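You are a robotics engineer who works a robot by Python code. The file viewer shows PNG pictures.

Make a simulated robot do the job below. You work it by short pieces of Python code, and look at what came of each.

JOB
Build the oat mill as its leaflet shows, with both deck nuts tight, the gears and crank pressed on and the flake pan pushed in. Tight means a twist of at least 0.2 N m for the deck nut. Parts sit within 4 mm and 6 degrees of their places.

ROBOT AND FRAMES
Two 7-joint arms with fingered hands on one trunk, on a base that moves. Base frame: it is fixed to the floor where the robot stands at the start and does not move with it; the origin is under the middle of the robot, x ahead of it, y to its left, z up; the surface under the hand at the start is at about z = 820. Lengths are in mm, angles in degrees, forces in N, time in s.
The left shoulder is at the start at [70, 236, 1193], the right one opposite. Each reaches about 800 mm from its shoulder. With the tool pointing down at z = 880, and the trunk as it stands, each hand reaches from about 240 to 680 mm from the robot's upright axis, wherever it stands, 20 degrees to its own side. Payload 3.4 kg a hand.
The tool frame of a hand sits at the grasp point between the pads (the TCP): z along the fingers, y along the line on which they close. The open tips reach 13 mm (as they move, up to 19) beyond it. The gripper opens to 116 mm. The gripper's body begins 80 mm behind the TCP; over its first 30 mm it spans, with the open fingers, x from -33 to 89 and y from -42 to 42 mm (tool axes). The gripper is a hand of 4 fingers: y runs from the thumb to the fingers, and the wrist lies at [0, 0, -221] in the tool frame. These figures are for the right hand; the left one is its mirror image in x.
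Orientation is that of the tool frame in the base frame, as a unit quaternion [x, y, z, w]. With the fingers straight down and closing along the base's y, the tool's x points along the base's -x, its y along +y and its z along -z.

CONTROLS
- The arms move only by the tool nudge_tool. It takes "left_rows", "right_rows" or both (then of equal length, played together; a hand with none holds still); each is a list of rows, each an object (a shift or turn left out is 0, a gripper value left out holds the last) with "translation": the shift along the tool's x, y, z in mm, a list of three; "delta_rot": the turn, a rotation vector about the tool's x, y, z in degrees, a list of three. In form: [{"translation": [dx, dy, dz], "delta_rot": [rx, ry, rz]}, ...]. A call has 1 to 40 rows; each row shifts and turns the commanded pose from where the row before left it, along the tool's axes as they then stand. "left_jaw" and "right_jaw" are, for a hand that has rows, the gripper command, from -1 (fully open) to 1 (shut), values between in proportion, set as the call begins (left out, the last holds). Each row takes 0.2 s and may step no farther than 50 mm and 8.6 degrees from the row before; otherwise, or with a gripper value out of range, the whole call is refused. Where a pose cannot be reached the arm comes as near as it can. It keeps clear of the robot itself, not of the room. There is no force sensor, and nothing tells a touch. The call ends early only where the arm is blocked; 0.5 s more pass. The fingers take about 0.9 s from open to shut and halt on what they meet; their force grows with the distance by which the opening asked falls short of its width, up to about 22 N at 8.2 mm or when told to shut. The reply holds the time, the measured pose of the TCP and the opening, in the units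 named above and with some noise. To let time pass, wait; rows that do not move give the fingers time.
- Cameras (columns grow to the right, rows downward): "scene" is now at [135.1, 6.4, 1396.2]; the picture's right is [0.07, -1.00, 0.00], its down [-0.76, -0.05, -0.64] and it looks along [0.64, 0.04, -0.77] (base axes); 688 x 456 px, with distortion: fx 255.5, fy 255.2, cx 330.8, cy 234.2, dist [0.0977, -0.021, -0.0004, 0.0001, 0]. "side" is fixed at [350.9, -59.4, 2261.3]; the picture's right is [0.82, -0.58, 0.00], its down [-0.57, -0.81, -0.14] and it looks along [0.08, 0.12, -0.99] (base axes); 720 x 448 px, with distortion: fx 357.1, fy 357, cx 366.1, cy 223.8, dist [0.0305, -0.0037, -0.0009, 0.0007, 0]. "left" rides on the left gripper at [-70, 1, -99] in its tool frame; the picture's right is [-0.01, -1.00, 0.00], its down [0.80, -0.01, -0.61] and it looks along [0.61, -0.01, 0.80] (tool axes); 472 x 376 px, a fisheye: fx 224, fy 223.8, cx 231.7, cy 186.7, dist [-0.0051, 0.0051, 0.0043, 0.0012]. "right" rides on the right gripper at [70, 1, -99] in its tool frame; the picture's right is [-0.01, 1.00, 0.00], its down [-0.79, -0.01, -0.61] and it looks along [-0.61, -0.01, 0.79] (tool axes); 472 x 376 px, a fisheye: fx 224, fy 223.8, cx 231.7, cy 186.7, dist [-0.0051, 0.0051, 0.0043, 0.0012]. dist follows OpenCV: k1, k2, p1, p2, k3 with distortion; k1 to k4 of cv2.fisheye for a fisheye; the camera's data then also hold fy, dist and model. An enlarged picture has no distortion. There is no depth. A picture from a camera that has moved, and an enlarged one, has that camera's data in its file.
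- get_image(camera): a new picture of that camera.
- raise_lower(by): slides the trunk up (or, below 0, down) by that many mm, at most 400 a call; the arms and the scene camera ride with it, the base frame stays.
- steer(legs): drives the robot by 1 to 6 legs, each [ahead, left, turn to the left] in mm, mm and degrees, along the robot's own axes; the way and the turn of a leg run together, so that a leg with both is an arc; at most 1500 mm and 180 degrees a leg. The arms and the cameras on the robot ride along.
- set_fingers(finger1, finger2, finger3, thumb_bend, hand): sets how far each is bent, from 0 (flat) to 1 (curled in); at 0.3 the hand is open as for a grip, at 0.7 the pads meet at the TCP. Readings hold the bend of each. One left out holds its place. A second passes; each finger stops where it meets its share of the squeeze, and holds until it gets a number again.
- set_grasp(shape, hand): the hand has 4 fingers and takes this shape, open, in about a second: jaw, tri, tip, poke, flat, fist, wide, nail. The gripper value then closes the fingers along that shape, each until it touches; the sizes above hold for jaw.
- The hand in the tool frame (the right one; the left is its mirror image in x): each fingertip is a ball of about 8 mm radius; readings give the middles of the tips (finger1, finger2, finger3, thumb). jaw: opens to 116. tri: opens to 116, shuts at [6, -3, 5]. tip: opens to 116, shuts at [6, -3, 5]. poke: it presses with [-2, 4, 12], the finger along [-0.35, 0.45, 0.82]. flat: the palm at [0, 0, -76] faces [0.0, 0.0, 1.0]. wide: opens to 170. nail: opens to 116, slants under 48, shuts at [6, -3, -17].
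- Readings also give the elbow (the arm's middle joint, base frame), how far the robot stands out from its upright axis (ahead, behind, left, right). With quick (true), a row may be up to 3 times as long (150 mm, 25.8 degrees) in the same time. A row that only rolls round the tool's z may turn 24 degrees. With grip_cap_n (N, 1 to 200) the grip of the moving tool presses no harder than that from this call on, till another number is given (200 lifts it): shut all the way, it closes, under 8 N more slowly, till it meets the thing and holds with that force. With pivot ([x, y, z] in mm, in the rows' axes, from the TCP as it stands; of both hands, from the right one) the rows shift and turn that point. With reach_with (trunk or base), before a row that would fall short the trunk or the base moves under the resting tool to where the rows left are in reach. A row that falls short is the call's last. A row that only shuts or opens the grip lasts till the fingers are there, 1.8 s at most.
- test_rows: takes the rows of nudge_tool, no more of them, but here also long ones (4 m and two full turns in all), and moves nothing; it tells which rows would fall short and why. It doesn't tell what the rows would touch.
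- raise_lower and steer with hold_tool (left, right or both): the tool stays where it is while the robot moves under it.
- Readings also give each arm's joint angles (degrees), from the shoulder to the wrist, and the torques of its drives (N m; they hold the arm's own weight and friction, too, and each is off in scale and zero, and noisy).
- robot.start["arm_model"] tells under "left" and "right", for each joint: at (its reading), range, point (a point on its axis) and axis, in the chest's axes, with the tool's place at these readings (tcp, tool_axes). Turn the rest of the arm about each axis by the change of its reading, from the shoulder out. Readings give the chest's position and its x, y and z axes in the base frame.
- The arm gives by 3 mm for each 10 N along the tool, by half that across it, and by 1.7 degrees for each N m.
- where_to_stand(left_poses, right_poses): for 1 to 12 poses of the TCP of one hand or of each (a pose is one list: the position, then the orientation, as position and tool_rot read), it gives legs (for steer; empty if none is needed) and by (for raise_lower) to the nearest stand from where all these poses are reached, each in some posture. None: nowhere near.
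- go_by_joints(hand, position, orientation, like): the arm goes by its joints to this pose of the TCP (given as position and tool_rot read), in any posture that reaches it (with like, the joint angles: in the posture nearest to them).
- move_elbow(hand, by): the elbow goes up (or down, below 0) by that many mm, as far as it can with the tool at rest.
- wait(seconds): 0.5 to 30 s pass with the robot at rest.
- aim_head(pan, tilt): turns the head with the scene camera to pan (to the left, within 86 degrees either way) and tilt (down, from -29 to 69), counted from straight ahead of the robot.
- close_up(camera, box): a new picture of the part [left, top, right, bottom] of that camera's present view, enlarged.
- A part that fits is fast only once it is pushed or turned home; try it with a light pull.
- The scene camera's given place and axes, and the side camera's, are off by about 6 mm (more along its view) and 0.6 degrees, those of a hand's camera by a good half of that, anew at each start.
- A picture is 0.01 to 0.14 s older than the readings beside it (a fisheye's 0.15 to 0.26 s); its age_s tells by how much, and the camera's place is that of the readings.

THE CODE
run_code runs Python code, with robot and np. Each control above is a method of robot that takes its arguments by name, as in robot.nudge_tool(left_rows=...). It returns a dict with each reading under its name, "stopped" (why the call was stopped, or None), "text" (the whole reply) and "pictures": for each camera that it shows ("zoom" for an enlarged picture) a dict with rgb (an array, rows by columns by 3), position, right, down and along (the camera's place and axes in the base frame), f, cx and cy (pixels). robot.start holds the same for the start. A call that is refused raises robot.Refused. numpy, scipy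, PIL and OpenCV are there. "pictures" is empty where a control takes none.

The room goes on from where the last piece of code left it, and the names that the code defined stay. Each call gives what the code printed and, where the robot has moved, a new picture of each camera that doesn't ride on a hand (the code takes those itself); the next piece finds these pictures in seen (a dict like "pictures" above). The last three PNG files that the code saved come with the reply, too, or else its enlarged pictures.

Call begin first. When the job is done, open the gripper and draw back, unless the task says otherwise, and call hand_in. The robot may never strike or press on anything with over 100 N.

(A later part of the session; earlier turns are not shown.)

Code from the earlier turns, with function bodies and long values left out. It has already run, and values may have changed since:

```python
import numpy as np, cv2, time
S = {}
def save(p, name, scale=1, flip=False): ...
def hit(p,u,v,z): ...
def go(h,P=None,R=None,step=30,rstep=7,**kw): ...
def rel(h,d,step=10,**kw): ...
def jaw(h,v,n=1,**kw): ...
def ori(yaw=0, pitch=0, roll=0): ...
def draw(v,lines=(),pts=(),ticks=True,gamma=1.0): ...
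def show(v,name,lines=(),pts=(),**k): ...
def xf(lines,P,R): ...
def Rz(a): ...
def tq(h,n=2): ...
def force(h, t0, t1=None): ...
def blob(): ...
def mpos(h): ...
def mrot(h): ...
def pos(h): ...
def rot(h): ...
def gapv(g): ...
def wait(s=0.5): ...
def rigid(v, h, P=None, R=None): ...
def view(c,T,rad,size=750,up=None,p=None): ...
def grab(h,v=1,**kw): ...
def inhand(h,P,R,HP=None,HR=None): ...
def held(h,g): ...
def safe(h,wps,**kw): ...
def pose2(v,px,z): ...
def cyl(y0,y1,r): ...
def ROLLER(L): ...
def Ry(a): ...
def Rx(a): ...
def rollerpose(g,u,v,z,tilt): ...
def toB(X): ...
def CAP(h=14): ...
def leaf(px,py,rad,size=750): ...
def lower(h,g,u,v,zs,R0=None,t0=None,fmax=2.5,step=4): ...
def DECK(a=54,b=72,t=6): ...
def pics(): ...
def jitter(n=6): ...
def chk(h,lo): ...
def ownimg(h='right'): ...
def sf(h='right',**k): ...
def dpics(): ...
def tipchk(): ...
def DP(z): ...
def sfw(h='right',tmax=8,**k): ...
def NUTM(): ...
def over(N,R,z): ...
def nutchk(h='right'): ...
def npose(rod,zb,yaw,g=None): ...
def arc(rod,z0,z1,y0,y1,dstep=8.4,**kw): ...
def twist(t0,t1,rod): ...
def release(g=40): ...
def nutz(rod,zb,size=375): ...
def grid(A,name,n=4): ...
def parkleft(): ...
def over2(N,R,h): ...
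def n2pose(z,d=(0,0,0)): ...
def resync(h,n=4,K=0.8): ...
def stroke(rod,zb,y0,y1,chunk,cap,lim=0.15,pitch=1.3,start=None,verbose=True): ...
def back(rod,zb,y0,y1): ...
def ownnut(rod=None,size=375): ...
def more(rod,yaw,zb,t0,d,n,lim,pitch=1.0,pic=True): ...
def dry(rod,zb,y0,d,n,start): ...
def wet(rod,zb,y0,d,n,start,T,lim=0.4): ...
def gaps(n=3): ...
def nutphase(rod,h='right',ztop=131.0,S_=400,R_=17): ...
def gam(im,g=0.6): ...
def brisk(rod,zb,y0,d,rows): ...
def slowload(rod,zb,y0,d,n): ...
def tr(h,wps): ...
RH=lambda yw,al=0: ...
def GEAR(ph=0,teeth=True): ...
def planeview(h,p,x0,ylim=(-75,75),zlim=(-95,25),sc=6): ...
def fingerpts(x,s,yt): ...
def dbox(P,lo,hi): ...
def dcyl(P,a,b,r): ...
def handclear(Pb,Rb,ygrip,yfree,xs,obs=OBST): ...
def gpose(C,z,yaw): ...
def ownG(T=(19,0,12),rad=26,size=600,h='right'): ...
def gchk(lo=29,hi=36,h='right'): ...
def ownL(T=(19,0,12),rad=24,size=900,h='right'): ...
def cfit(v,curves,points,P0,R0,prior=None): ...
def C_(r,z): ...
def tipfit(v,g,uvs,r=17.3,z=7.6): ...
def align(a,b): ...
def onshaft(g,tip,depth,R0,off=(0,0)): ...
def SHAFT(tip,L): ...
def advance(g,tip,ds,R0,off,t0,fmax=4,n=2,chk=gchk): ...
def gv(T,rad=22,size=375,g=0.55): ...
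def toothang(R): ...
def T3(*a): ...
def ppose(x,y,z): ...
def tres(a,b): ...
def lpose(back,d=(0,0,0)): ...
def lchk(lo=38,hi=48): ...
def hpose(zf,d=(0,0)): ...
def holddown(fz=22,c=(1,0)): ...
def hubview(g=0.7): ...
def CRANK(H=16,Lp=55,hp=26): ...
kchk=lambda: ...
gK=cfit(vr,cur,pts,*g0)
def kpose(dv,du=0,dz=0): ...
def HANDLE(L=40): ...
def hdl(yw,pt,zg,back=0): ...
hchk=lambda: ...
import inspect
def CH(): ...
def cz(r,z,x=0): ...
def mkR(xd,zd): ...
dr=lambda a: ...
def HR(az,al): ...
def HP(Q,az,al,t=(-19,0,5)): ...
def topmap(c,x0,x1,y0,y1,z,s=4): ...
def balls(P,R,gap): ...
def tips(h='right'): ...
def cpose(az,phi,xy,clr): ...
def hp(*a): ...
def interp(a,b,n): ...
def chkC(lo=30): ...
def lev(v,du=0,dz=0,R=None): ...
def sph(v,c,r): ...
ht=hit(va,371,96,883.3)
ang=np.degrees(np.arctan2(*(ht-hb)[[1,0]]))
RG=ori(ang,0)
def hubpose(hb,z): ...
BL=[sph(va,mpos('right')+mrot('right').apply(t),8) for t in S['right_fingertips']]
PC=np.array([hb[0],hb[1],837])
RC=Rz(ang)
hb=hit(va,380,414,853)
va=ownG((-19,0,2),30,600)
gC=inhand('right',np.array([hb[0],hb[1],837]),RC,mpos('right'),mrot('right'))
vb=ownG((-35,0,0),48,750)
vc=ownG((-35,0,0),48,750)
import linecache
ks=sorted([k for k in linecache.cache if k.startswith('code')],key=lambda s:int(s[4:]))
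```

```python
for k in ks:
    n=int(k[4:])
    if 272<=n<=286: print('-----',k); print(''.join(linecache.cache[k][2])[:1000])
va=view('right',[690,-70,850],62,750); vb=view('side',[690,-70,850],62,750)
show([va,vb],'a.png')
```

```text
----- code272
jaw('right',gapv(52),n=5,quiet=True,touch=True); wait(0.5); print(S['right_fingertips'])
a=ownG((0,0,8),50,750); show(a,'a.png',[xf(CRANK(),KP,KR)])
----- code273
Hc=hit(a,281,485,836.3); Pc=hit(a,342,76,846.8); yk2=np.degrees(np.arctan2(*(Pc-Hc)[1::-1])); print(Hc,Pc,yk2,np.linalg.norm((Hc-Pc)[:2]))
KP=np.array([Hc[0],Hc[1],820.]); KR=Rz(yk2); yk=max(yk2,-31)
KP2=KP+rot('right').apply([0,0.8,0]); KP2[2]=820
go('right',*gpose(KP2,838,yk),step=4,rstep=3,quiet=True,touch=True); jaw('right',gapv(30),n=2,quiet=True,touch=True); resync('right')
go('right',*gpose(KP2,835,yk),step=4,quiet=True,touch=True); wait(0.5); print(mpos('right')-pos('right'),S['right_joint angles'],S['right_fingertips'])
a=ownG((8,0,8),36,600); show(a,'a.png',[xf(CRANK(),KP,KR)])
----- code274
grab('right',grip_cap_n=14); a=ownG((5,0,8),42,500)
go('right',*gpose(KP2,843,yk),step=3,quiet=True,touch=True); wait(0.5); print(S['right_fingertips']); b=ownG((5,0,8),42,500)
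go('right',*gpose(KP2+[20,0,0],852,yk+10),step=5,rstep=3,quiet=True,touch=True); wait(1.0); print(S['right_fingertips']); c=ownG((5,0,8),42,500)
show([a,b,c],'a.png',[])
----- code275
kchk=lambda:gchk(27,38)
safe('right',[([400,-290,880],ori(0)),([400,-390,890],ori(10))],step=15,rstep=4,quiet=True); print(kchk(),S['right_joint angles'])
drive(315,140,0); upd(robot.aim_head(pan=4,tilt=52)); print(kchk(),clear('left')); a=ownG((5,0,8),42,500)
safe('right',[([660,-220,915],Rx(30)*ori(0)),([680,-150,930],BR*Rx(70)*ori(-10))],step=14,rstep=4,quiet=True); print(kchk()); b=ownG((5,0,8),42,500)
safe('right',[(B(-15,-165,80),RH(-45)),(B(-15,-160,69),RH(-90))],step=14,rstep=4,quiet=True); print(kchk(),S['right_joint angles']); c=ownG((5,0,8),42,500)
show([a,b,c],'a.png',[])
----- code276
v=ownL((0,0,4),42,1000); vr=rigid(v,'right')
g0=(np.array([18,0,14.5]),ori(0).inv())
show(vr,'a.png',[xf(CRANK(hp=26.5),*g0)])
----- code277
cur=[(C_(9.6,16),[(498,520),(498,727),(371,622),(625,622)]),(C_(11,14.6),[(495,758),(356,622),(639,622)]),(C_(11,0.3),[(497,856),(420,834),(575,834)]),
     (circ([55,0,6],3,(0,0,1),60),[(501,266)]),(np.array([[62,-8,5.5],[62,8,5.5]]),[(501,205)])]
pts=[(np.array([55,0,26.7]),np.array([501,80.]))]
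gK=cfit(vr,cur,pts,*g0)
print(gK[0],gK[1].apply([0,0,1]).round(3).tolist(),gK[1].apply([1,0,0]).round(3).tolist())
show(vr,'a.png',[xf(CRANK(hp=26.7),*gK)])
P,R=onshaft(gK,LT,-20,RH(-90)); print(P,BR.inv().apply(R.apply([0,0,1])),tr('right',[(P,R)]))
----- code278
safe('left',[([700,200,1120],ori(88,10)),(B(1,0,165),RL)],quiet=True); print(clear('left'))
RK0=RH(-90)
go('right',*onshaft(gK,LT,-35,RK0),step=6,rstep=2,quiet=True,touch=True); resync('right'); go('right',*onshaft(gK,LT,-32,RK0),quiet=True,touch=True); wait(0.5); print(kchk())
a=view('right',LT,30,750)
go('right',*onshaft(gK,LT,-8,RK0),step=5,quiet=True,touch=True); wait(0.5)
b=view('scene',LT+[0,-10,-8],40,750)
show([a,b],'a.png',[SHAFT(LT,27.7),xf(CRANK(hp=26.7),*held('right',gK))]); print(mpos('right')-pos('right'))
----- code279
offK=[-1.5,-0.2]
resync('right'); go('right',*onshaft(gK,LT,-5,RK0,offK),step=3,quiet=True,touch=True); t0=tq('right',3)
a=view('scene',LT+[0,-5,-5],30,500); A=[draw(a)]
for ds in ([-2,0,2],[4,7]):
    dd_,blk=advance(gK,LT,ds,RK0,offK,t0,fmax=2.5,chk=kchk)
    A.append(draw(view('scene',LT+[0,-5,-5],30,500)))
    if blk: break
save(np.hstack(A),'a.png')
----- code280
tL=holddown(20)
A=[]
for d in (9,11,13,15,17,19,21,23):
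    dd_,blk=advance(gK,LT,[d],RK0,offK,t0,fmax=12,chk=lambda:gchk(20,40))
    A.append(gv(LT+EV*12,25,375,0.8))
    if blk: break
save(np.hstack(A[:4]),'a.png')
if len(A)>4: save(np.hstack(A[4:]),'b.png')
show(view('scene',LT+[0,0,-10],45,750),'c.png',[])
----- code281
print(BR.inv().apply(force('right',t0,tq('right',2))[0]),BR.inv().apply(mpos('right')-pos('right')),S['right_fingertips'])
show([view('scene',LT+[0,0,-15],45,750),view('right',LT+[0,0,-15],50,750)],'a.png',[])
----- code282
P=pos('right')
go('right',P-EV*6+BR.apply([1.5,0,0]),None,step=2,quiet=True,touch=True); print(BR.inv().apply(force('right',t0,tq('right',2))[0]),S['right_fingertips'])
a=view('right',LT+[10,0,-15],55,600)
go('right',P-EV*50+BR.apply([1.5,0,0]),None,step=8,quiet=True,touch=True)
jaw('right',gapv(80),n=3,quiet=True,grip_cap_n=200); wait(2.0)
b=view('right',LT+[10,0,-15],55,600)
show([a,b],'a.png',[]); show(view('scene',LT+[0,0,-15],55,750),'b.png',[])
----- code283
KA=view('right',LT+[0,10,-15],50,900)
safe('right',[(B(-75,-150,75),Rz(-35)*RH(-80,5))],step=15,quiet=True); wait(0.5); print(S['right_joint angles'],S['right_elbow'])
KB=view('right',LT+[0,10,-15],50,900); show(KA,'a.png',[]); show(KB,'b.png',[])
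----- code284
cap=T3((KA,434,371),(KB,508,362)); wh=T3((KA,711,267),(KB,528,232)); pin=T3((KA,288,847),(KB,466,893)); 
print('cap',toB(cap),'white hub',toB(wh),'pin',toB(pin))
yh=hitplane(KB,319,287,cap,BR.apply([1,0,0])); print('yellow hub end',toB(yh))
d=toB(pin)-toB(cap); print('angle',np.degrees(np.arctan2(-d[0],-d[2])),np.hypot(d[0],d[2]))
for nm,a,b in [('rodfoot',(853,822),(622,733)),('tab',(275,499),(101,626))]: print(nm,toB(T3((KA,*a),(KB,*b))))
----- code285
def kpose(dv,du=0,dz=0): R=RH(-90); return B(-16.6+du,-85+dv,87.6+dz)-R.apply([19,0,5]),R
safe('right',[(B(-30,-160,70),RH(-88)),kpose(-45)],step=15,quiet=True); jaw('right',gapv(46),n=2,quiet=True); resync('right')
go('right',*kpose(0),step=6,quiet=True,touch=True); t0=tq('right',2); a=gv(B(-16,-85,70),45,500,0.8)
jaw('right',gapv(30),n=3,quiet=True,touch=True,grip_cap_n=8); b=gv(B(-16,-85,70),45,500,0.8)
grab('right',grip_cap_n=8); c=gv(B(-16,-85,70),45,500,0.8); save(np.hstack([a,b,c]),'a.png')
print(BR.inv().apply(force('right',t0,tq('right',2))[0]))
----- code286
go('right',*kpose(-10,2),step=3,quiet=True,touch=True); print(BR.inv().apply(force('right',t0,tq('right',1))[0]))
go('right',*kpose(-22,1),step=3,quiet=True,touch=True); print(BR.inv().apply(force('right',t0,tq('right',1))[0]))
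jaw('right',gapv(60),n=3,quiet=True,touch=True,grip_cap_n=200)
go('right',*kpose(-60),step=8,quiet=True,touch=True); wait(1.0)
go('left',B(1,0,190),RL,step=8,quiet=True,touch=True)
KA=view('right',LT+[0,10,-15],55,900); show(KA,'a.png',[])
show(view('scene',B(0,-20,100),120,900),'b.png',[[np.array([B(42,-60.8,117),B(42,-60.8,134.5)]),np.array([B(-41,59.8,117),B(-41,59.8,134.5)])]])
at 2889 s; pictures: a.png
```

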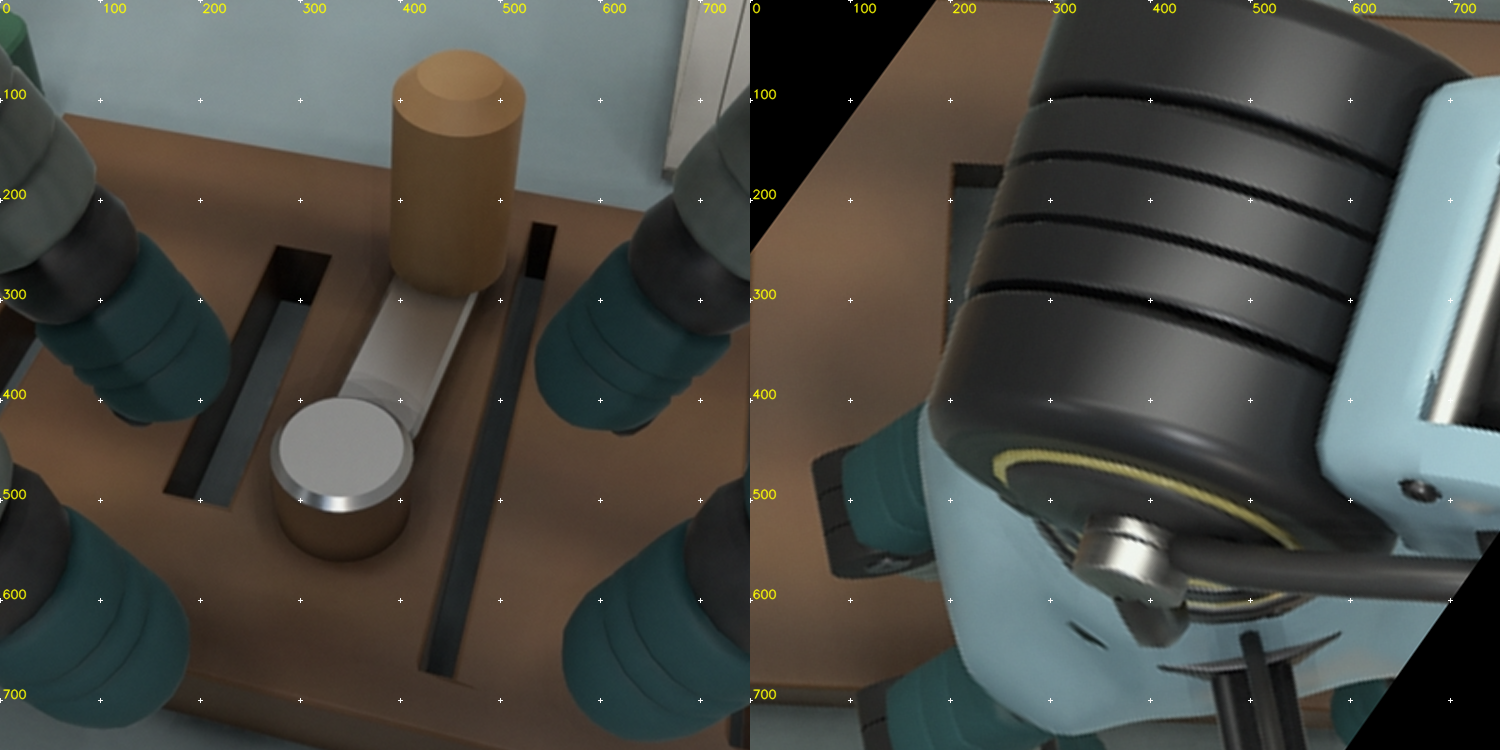

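```python
print(gK[0],gK[1].as_matrix().round(3).tolist())
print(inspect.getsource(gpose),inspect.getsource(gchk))
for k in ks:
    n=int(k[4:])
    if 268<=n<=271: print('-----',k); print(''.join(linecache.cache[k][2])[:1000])
hb=hit(va,342,446,853); ht=hit(va,461,75,883.3); print(hb,ht,np.linalg.norm((hb-ht)[:2]))
ang=np.degrees(np.arctan2(*(ht-hb)[[1,0]])); print(ang)
```

```text
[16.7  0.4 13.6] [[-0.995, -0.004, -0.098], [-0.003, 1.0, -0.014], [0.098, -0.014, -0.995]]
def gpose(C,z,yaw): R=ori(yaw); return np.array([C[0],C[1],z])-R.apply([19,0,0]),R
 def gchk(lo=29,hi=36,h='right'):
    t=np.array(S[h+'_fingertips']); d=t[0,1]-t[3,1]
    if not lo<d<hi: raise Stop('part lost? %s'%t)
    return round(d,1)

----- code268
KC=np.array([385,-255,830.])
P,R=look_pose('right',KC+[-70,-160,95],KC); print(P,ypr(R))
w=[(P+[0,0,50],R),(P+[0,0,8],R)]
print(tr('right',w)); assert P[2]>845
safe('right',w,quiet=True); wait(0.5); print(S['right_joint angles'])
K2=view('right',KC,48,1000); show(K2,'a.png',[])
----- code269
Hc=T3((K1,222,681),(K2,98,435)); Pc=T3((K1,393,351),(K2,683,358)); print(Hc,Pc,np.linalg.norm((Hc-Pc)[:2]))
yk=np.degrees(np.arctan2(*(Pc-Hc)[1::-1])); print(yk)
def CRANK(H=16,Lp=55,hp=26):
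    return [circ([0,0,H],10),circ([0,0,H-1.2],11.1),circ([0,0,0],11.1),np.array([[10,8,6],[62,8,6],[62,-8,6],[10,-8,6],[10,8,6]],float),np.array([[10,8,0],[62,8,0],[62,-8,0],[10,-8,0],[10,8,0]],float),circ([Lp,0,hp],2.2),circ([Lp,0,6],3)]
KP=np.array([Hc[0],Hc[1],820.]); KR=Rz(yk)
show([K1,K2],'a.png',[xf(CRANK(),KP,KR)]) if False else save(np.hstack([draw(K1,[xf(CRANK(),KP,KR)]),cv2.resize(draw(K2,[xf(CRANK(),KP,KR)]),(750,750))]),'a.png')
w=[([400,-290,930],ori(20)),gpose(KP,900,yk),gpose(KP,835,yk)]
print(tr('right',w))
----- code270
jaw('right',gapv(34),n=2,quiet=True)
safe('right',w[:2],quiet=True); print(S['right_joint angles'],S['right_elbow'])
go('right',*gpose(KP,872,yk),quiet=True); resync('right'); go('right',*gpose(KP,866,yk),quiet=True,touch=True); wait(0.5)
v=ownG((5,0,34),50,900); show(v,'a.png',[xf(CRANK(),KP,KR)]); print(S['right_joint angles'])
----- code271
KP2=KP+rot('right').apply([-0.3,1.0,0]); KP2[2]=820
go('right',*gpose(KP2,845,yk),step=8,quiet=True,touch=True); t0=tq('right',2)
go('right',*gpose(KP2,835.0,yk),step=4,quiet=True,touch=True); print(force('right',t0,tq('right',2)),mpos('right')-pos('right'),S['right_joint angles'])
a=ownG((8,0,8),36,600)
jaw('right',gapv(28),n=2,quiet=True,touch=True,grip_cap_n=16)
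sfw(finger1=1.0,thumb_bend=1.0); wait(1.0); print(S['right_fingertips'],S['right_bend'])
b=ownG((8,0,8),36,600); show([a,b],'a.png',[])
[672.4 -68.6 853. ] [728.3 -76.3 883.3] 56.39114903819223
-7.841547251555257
at 2889 s; pictures: none, as the robot has not moved
```

```python
w=[gpose(hb,905,ang),gpose(hb,870,ang)]
print(tr('right',w+[gpose(hb,852,ang)]))
jaw('right',gapv(40),quiet=True,grip_cap_n=200)
safe('right',[(pos('right')+[0,0,10],rot('right'))]+w,step=15,rstep=5,quiet=True)
resync('right',n=2); print(S['right_joint angles'])
go('right',*gpose(hb,859,ang),step=5,quiet=True,touch=True); jaw('right',gapv(30),quiet=True,touch=True); wait(.5)
va=ownG((0,0,0),52,1000)
PC=np.array([hb[0],hb[1],837]); RC=Rz(ang)
show([va],'a.png',[xf(CH(),PC,RC)]); print(S['right_joint angles'],mpos('right')-pos('right'))
```

```text
every row is in reach
[73.0, 51.8, -113.9, 109.4, -115.5, 59.5, 164.5]
[71.7, 50.8, -114.0, 107.6, -116.1, 58.6, 164.8] [ 1.1 -0.1  1.2]
at 2896 s; pictures: scene, side, a.png
```

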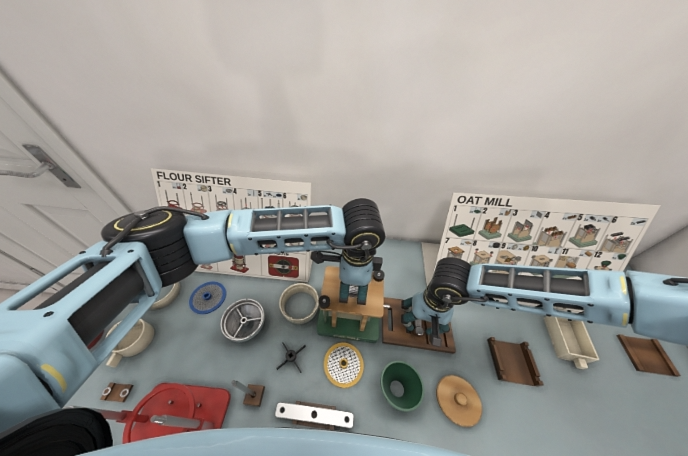

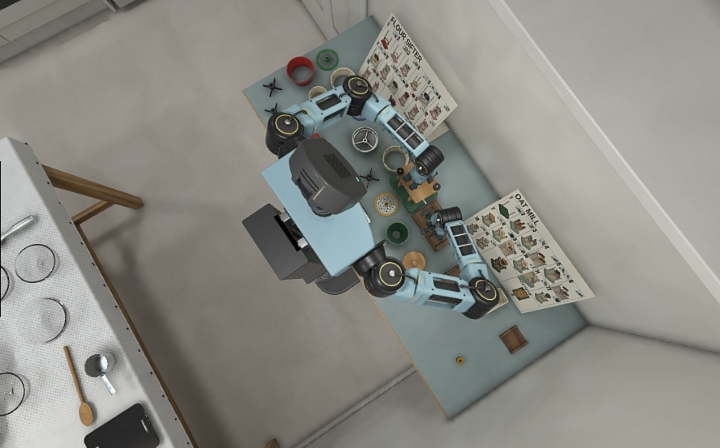

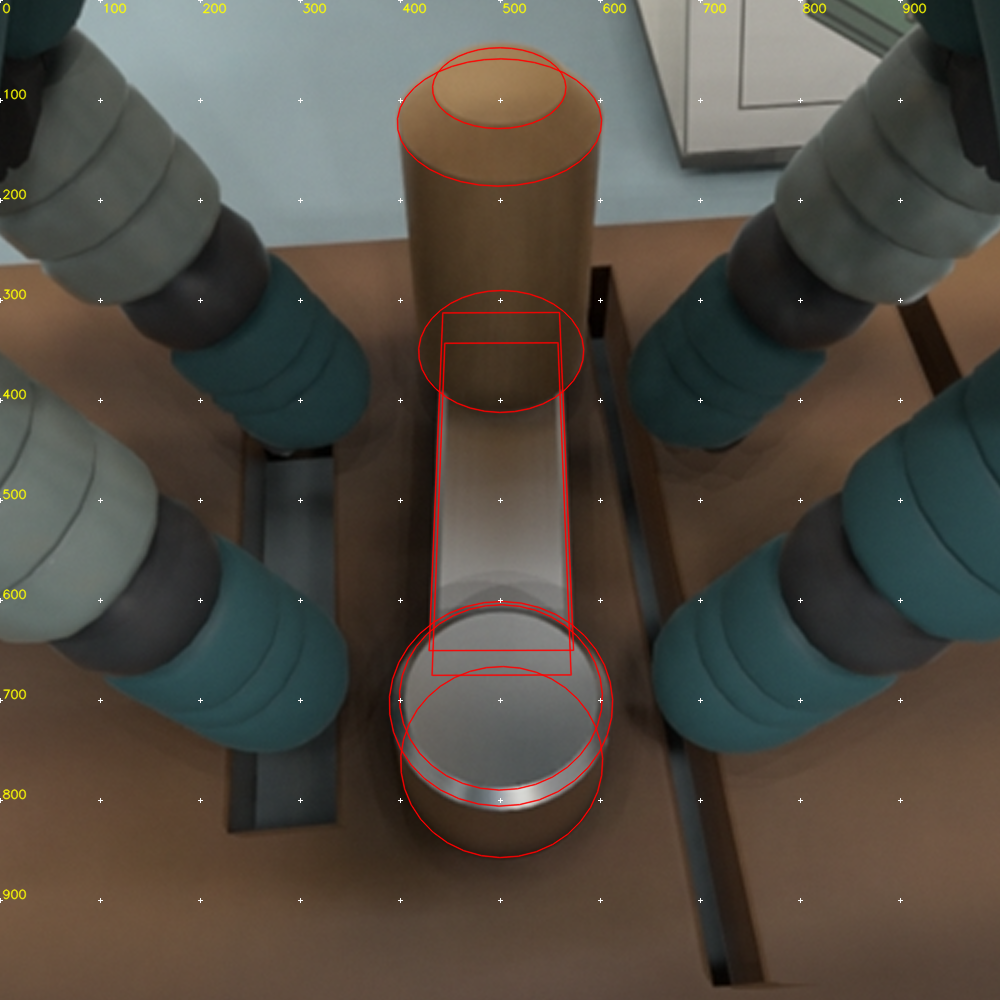

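```python
hb=hit(va,502,699,853); resync('right',n=3)
tgt=hb-dr(ang)*0.4
go('right',*gpose(tgt,854,ang),step=3,quiet=True,touch=True); t0=tq('right',2); resync('right',n=2)
go('right',*gpose(tgt,851.7,ang),step=3,quiet=True,touch=True); wait(.5); print(force('right',t0,tq('right',1)),mpos('right')-pos('right'))
va=ownG((19,0,0),24,750)
g_=(np.array([18.6,0,14.6]),mkR([-1,0,0],[0,0,-1]))
BL=[sph(va,mpos('right')+mrot('right').apply(t),8) for t in S['right_fingertips']]
show([va],'a.png',[xf(CH(),mpos('right')+mrot('right').apply(g_[0]),mrot('right')*g_[1]),BL])
```

```text
(array([ 0.2,  0. , -0.5]), 0.0) [-0.9 -0.4  1.4]
at 2902 s; pictures: scene, side, a.png
```

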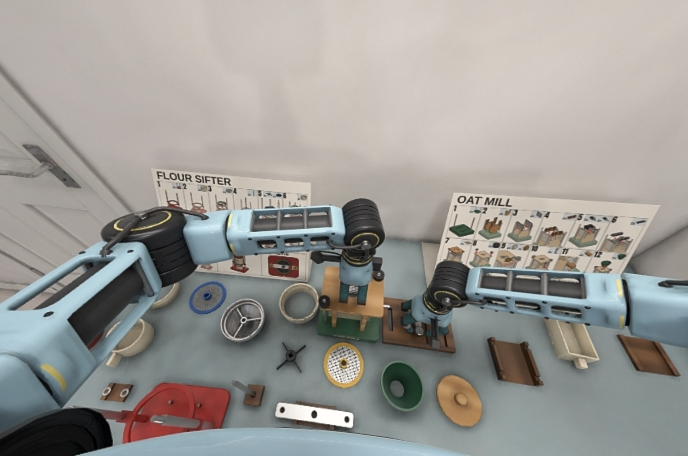

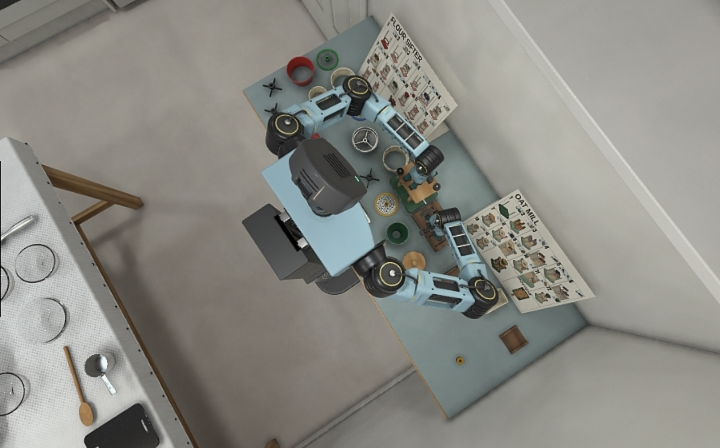

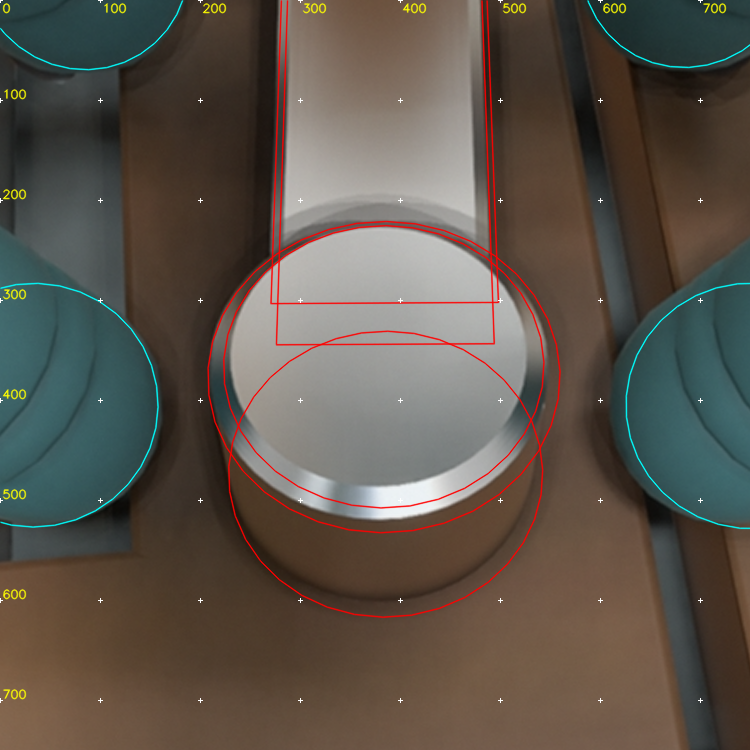

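```python
rel('right',dr(ang)*1.0+[0,0,-1.7],touch=True,quiet=True); wait(.5); print(force('right',t0,tq('right',1)),mpos('right'))
va=ownG((19,0,0),24,750)
show([va],'b.png',[xf(CH(),mpos('right')+mrot('right').apply(g_[0]),mrot('right')*g_[1])])
grab('right',grip_cap_n=14); print(tips())
rel('right',[0,0,9],step=5,touch=True,quiet=True); print(tips())
vb=ownG((0,0,0),55,750)
for i in range(2): wait(2); print(tips(),S['right_fingertips'])
vc=ownG((0,0,0),55,750)
show([vb,vc],'a.png',[xf(CH(),*held('right',g_))])
```

```text
(array([ 0.5, -0.2,  0.1]), 0.01) [690.6 -70.7 851.3]
gap 0.1 [[19.1, 24.7, 6.7], [-19.1, 15.1, 6.4], [-19.2, -9.1, 7.7], [19.5, -12.4, 7.4]] meas-p [-0.9  0.2  4.9]
(np.float64(37.1), np.float64(24.2), np.float64(6.1), np.float64(3.0))
(np.float64(34.5), np.float64(15.6), np.float64(7.4), np.float64(2.8))
(np.float64(34.5), np.float64(15.6), np.float64(7.4), np.float64(2.8)) [[19.1, 24.7, 6.7], [-18.8, 10.6, 4.2], [-19.2, -5.0, 4.8], [18.4, -9.8, 6.2]]
(np.float64(34.5), np.float64(15.6), np.float64(7.4), np.float64(2.8)) [[19.1, 24.7, 6.7], [-18.8, 10.6, 4.2], [-19.2, -5.0, 4.8], [18.4, -9.8, 6.2]]
at 2911 s; pictures: scene, side, b.png, a.png
```

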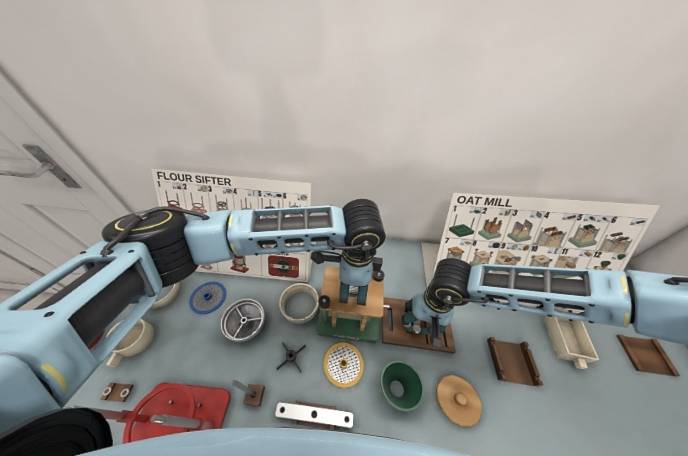

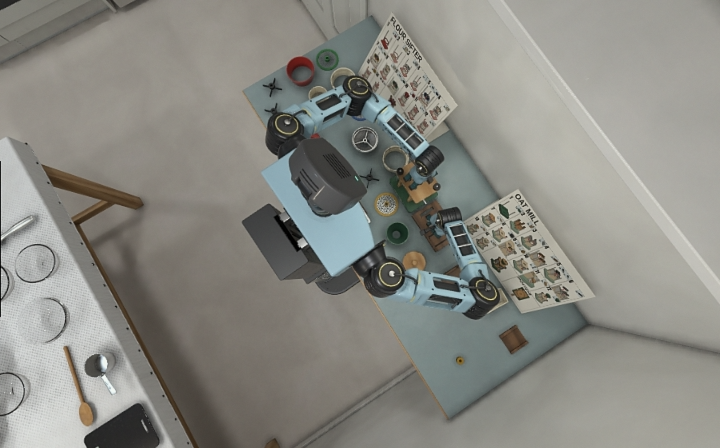

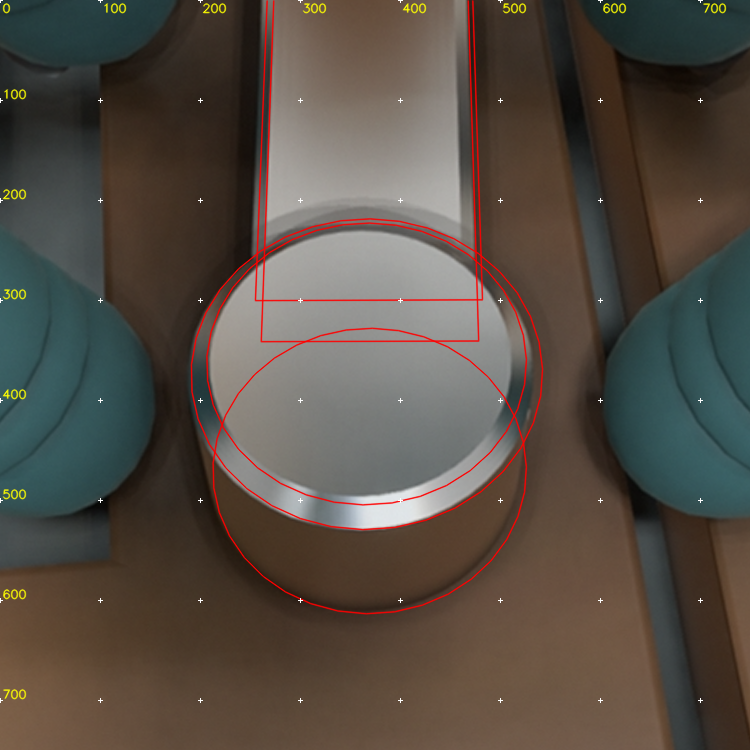

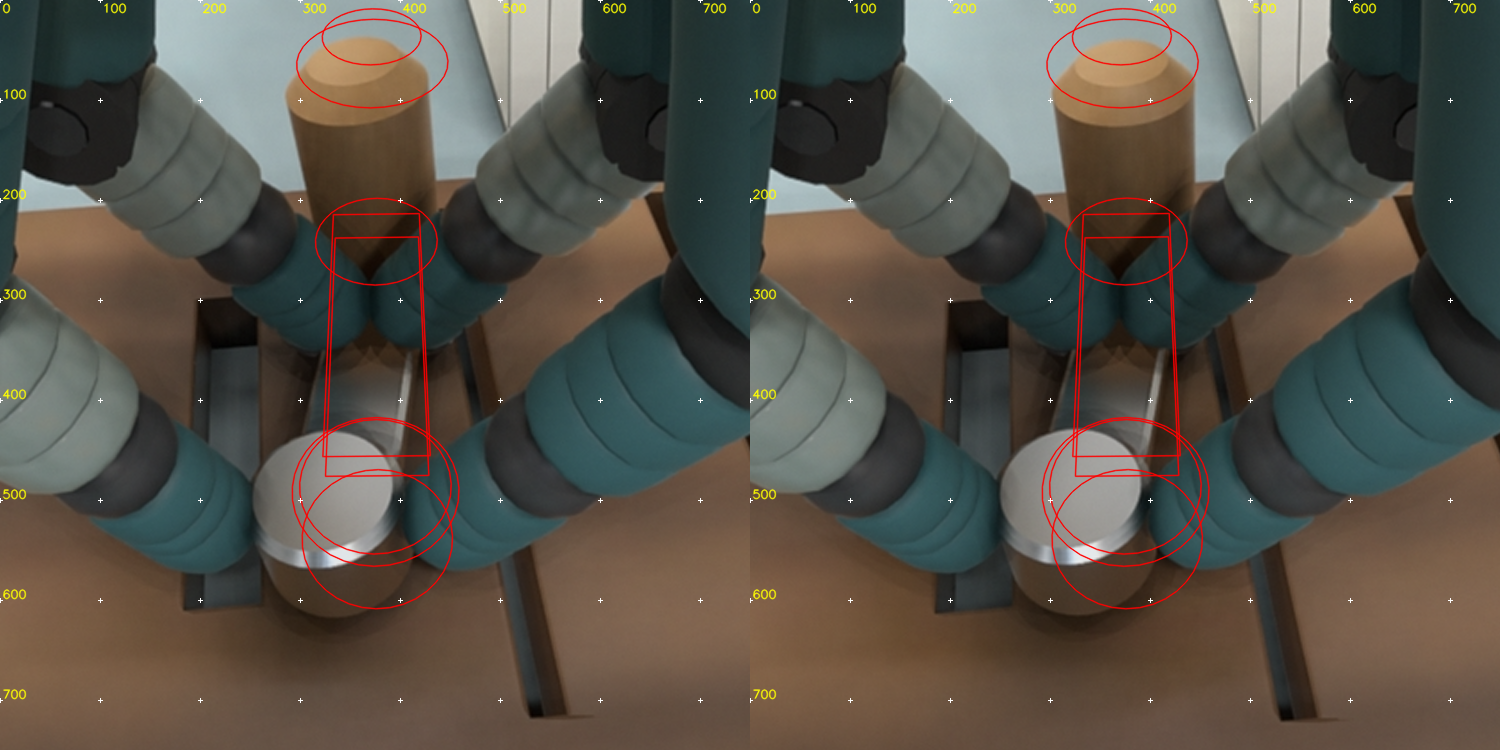

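```python
rel('right',[0,0,6],step=5,touch=True,quiet=True); wait(.5); print(tips())
v=ownL((0,0,4),52,1000); vr=rigid(v,'right')
g0=(np.array([21,7,18.]),Rz(5)*mkR([-1,0,0],[0,0,-1]))
show(vr,'a.png',[xf(CH(),*g0)])
show(view('scene',held('right',g0)[0]+[15,0,10],45,750),'b.png',[xf(CH(),*held('right',g0))])
```

```text
(np.float64(36.1), np.float64(15.6), np.float64(8.4), np.float64(2.8))
at 2913 s; pictures: scene, side, a.png, b.png
```

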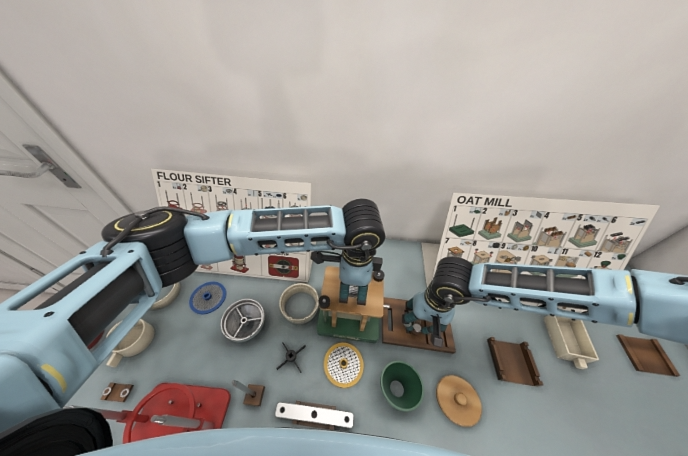

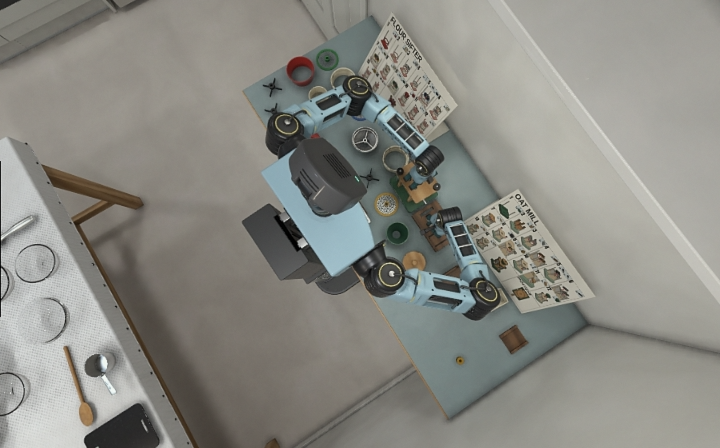

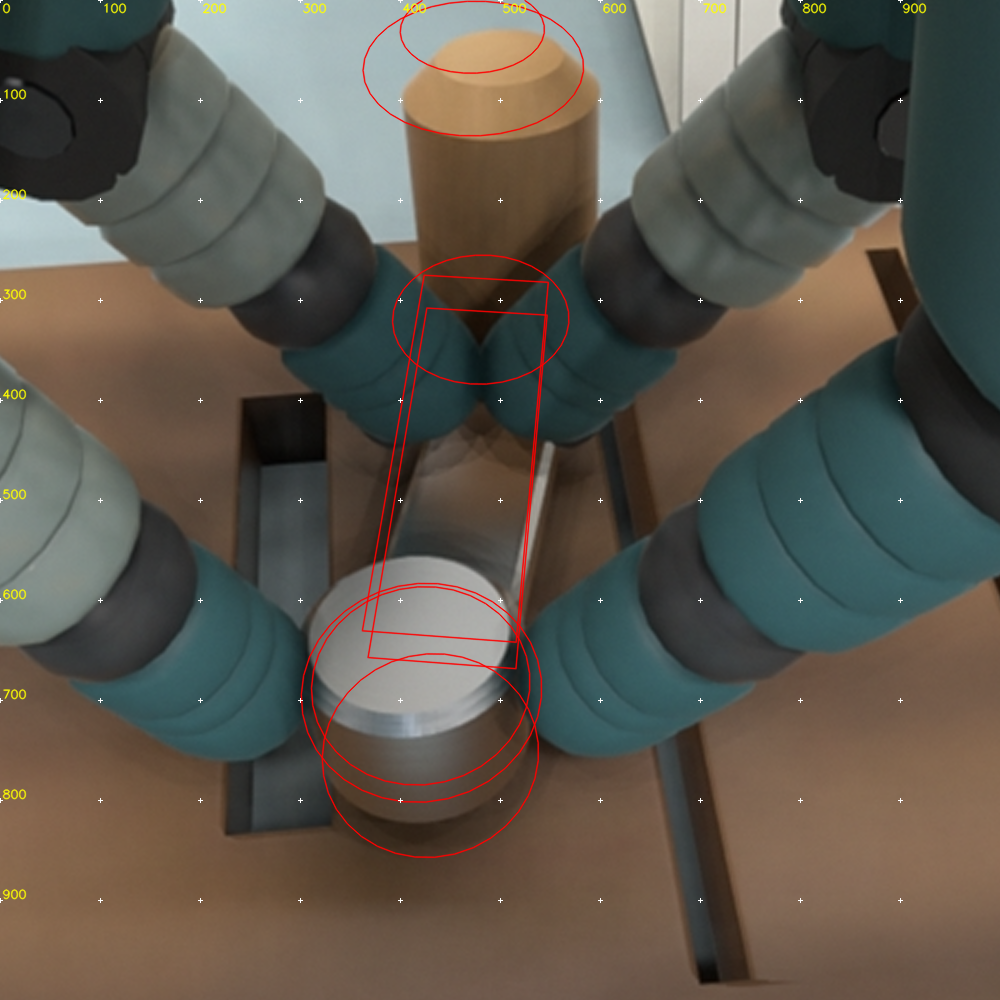

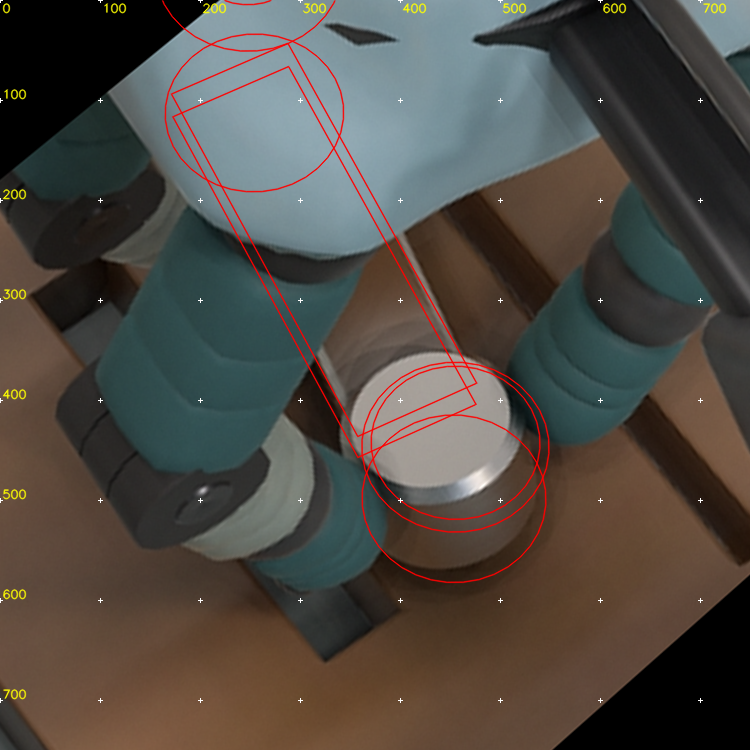

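```python
rel('right',[0,0,-11],step=4,touch=True,quiet=True); print(tips(),mpos('right'))
jaw('right',gapv(44),touch=True,quiet=True,grip_cap_n=200); wait(1.0)
rel('right',[0,0,55],step=12,quiet=True)
safe('right',[([705,-85,920],ori(40,0)),([715,-92,915],ori(82,0))],step=20,rstep=8)
jaw('right',gapv(36),quiet=True); resync('right')
va=view('right',[700,-70,855],55,750); vb=view('scene',[700,-70,855],55,750)
show([va,vb],'a.png',[xf(CH(),PC,RC)])
```

```text
(np.float64(36.1), np.float64(15.6), np.float64(8.4), np.float64(2.8)) [689.9 -71.5 858. ]
right p=[714.4 -92.4 915.5] meas-p=[-0.3 -0.1  0.2] ypr=[82.   0.1 -0.1] dR=[-0. -0. -0.] gap=43.7 j=[85, 55, -120, 111, -106, 60, 69] elbow=[564, -305, 1294]
at 2924 s; pictures: scene, side, a.png
```

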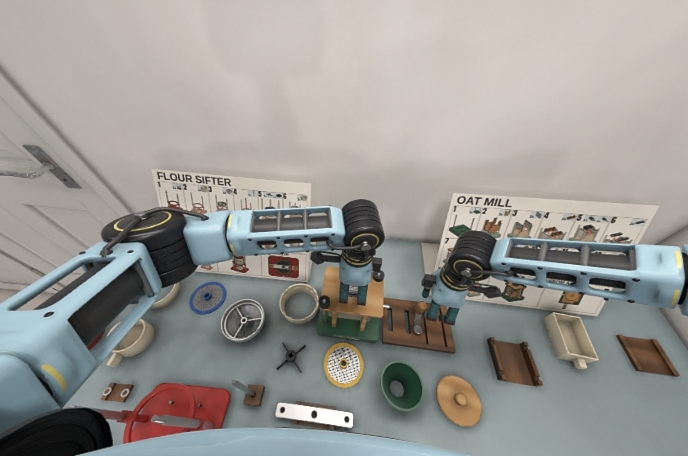

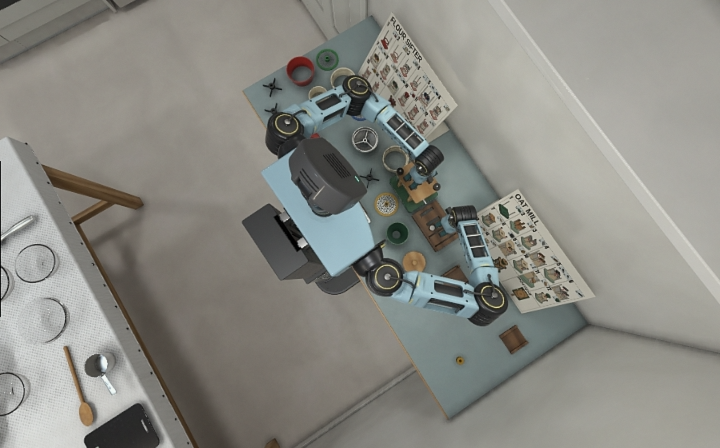

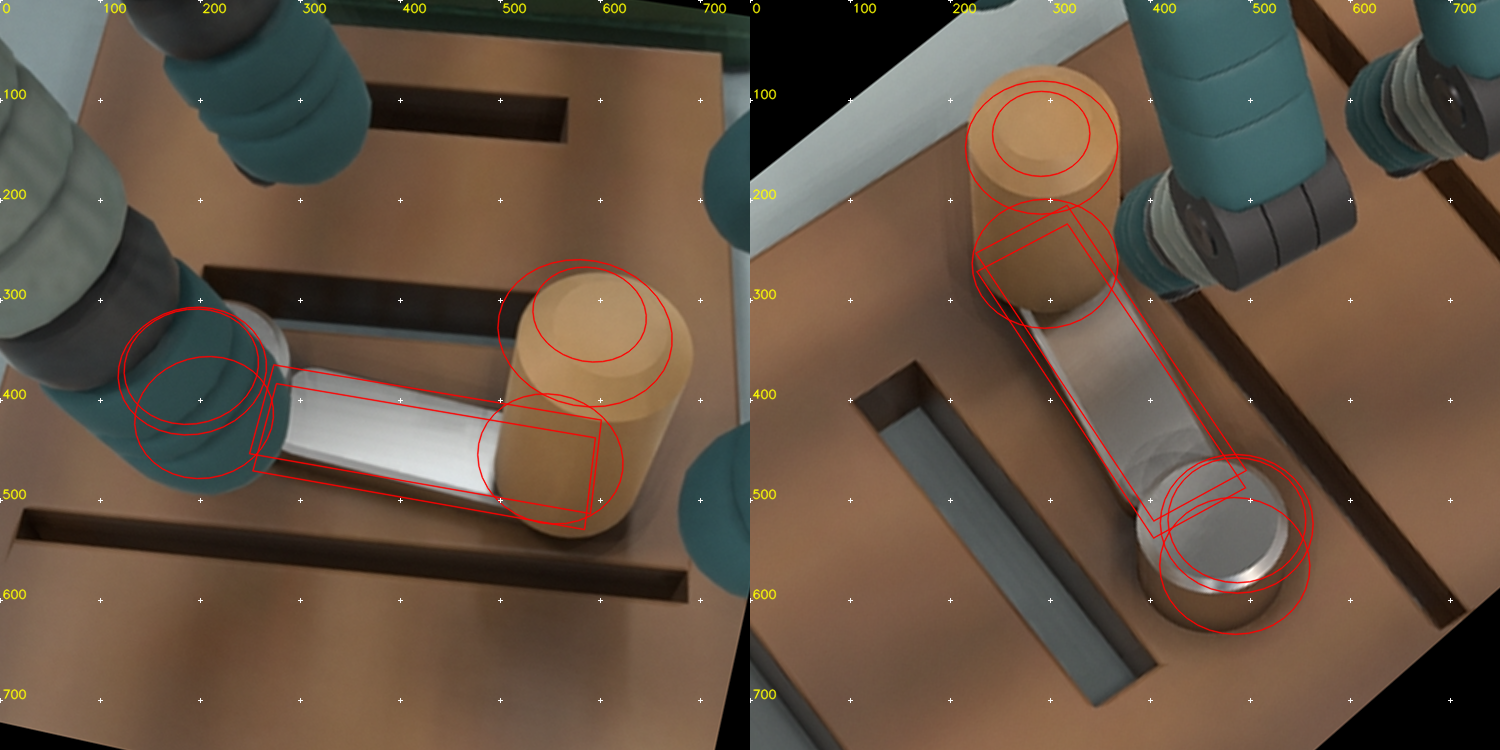

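```python
ht=hit(va,606,327,883.3); hts=hit(vb,294,112,883.3); hbs=hit(vb,463,518,853); print(ht,hts,hbs)
ang=np.degrees(np.arctan2(*(hts-hbs)[[1,0]])); print(ang,np.linalg.norm((hts-hbs)[:2]))
RG=ori(ang+90,0)
def hdpose(ht,z): return np.array([ht[0],ht[1],z])-RG.apply([-19,0,0]),RG
safe('right',[hdpose(ht,910),hdpose(ht,880)],step=12,quiet=True); resync('right',n=2)
jaw('right',gapv(31),quiet=True,touch=True)
go('right',*hdpose(ht,866),step=6,quiet=True,touch=True); wait(.5)
va=ownG((-19,15,0),50,900)
RC=Rz(ang); PC=np.array([ht[0],ht[1],837])-RC.apply([55,0,0])
BL=[sph(va,mpos('right')+mrot('right').apply(t),8) for t in S['right_fingertips']]
show([va],'a.png',[xf(CH(),PC,RC),BL]); print(mpos('right')-pos('right'))
```

```text
[728.9 -78.  883.3] [729.3 -78.6 883.3] [674.7 -66.  853. ]
-12.942212324318305 56.056643926255184
[ 0.4 -0.5  0.5]
at 2929 s; pictures: scene, side, a.png
```

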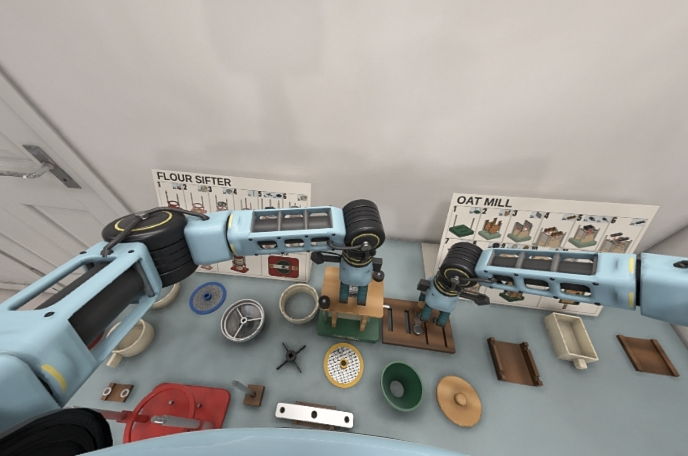

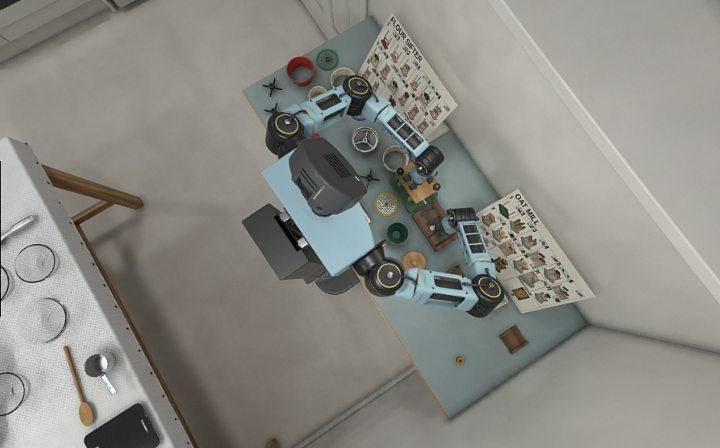

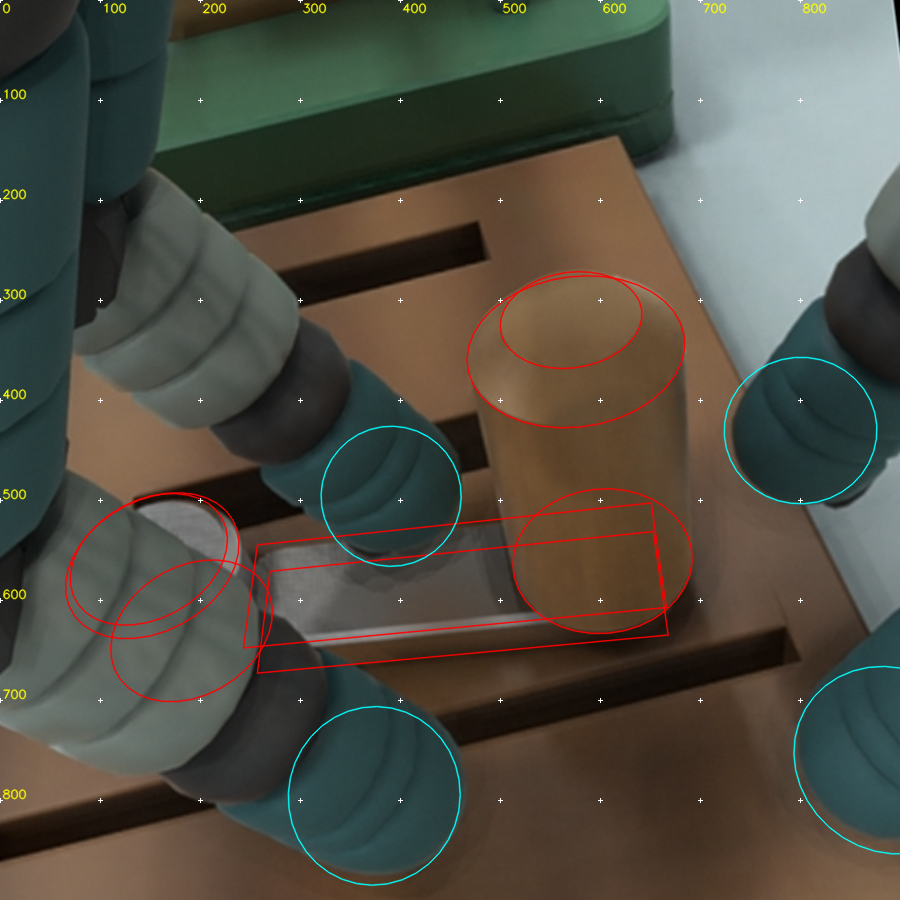

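```python
go('right',*hdpose(ht,860.5),step=3,quiet=True,touch=True); wait(.5)
gC=inhand('right',PC,RC,mpos('right'),mrot('right')); print(gC[0],gC[0]+gC[1].apply([55,0,0]))
grab('right',grip_cap_n=13); print(tips())
rel('right',[0,0,15],step=5,touch=True,quiet=True); print(tips())
A=[]
for i in range(2):
    C=held('right',gC); A.append(draw(view('scene',C[0]+C[1].apply([22,0,12]),48,700),[xf(CH(),*C)]))
    if i==0: wait(3); print(tips())
save(np.hstack(A),'a.png')
v=ownL((-19,15,0),55,900); show(rigid(v,'right'),'b.png',[xf(CH(),*gC)])
```

```text
[-19.4  55.6  23.9] [-19.5   0.6  23.9]
gap 0.0 [[18.9, 7.6, 6.0], [-19.1, 21.4, 5.5], [-19.2, -11.0, 6.1], [18.5, -6.9, 4.9]] meas-p [ 0.7 -0.1  0.4]
(np.float64(14.5), np.float64(32.4), np.float64(0.3), np.float64(5.2))
(np.float64(14.5), np.float64(32.1), np.float64(0.3), np.float64(5.4))
(np.float64(15.2), np.float64(32.1), np.float64(1.2), np.float64(5.4))
at 2938 s; pictures: scene, side, a.png, b.png
```

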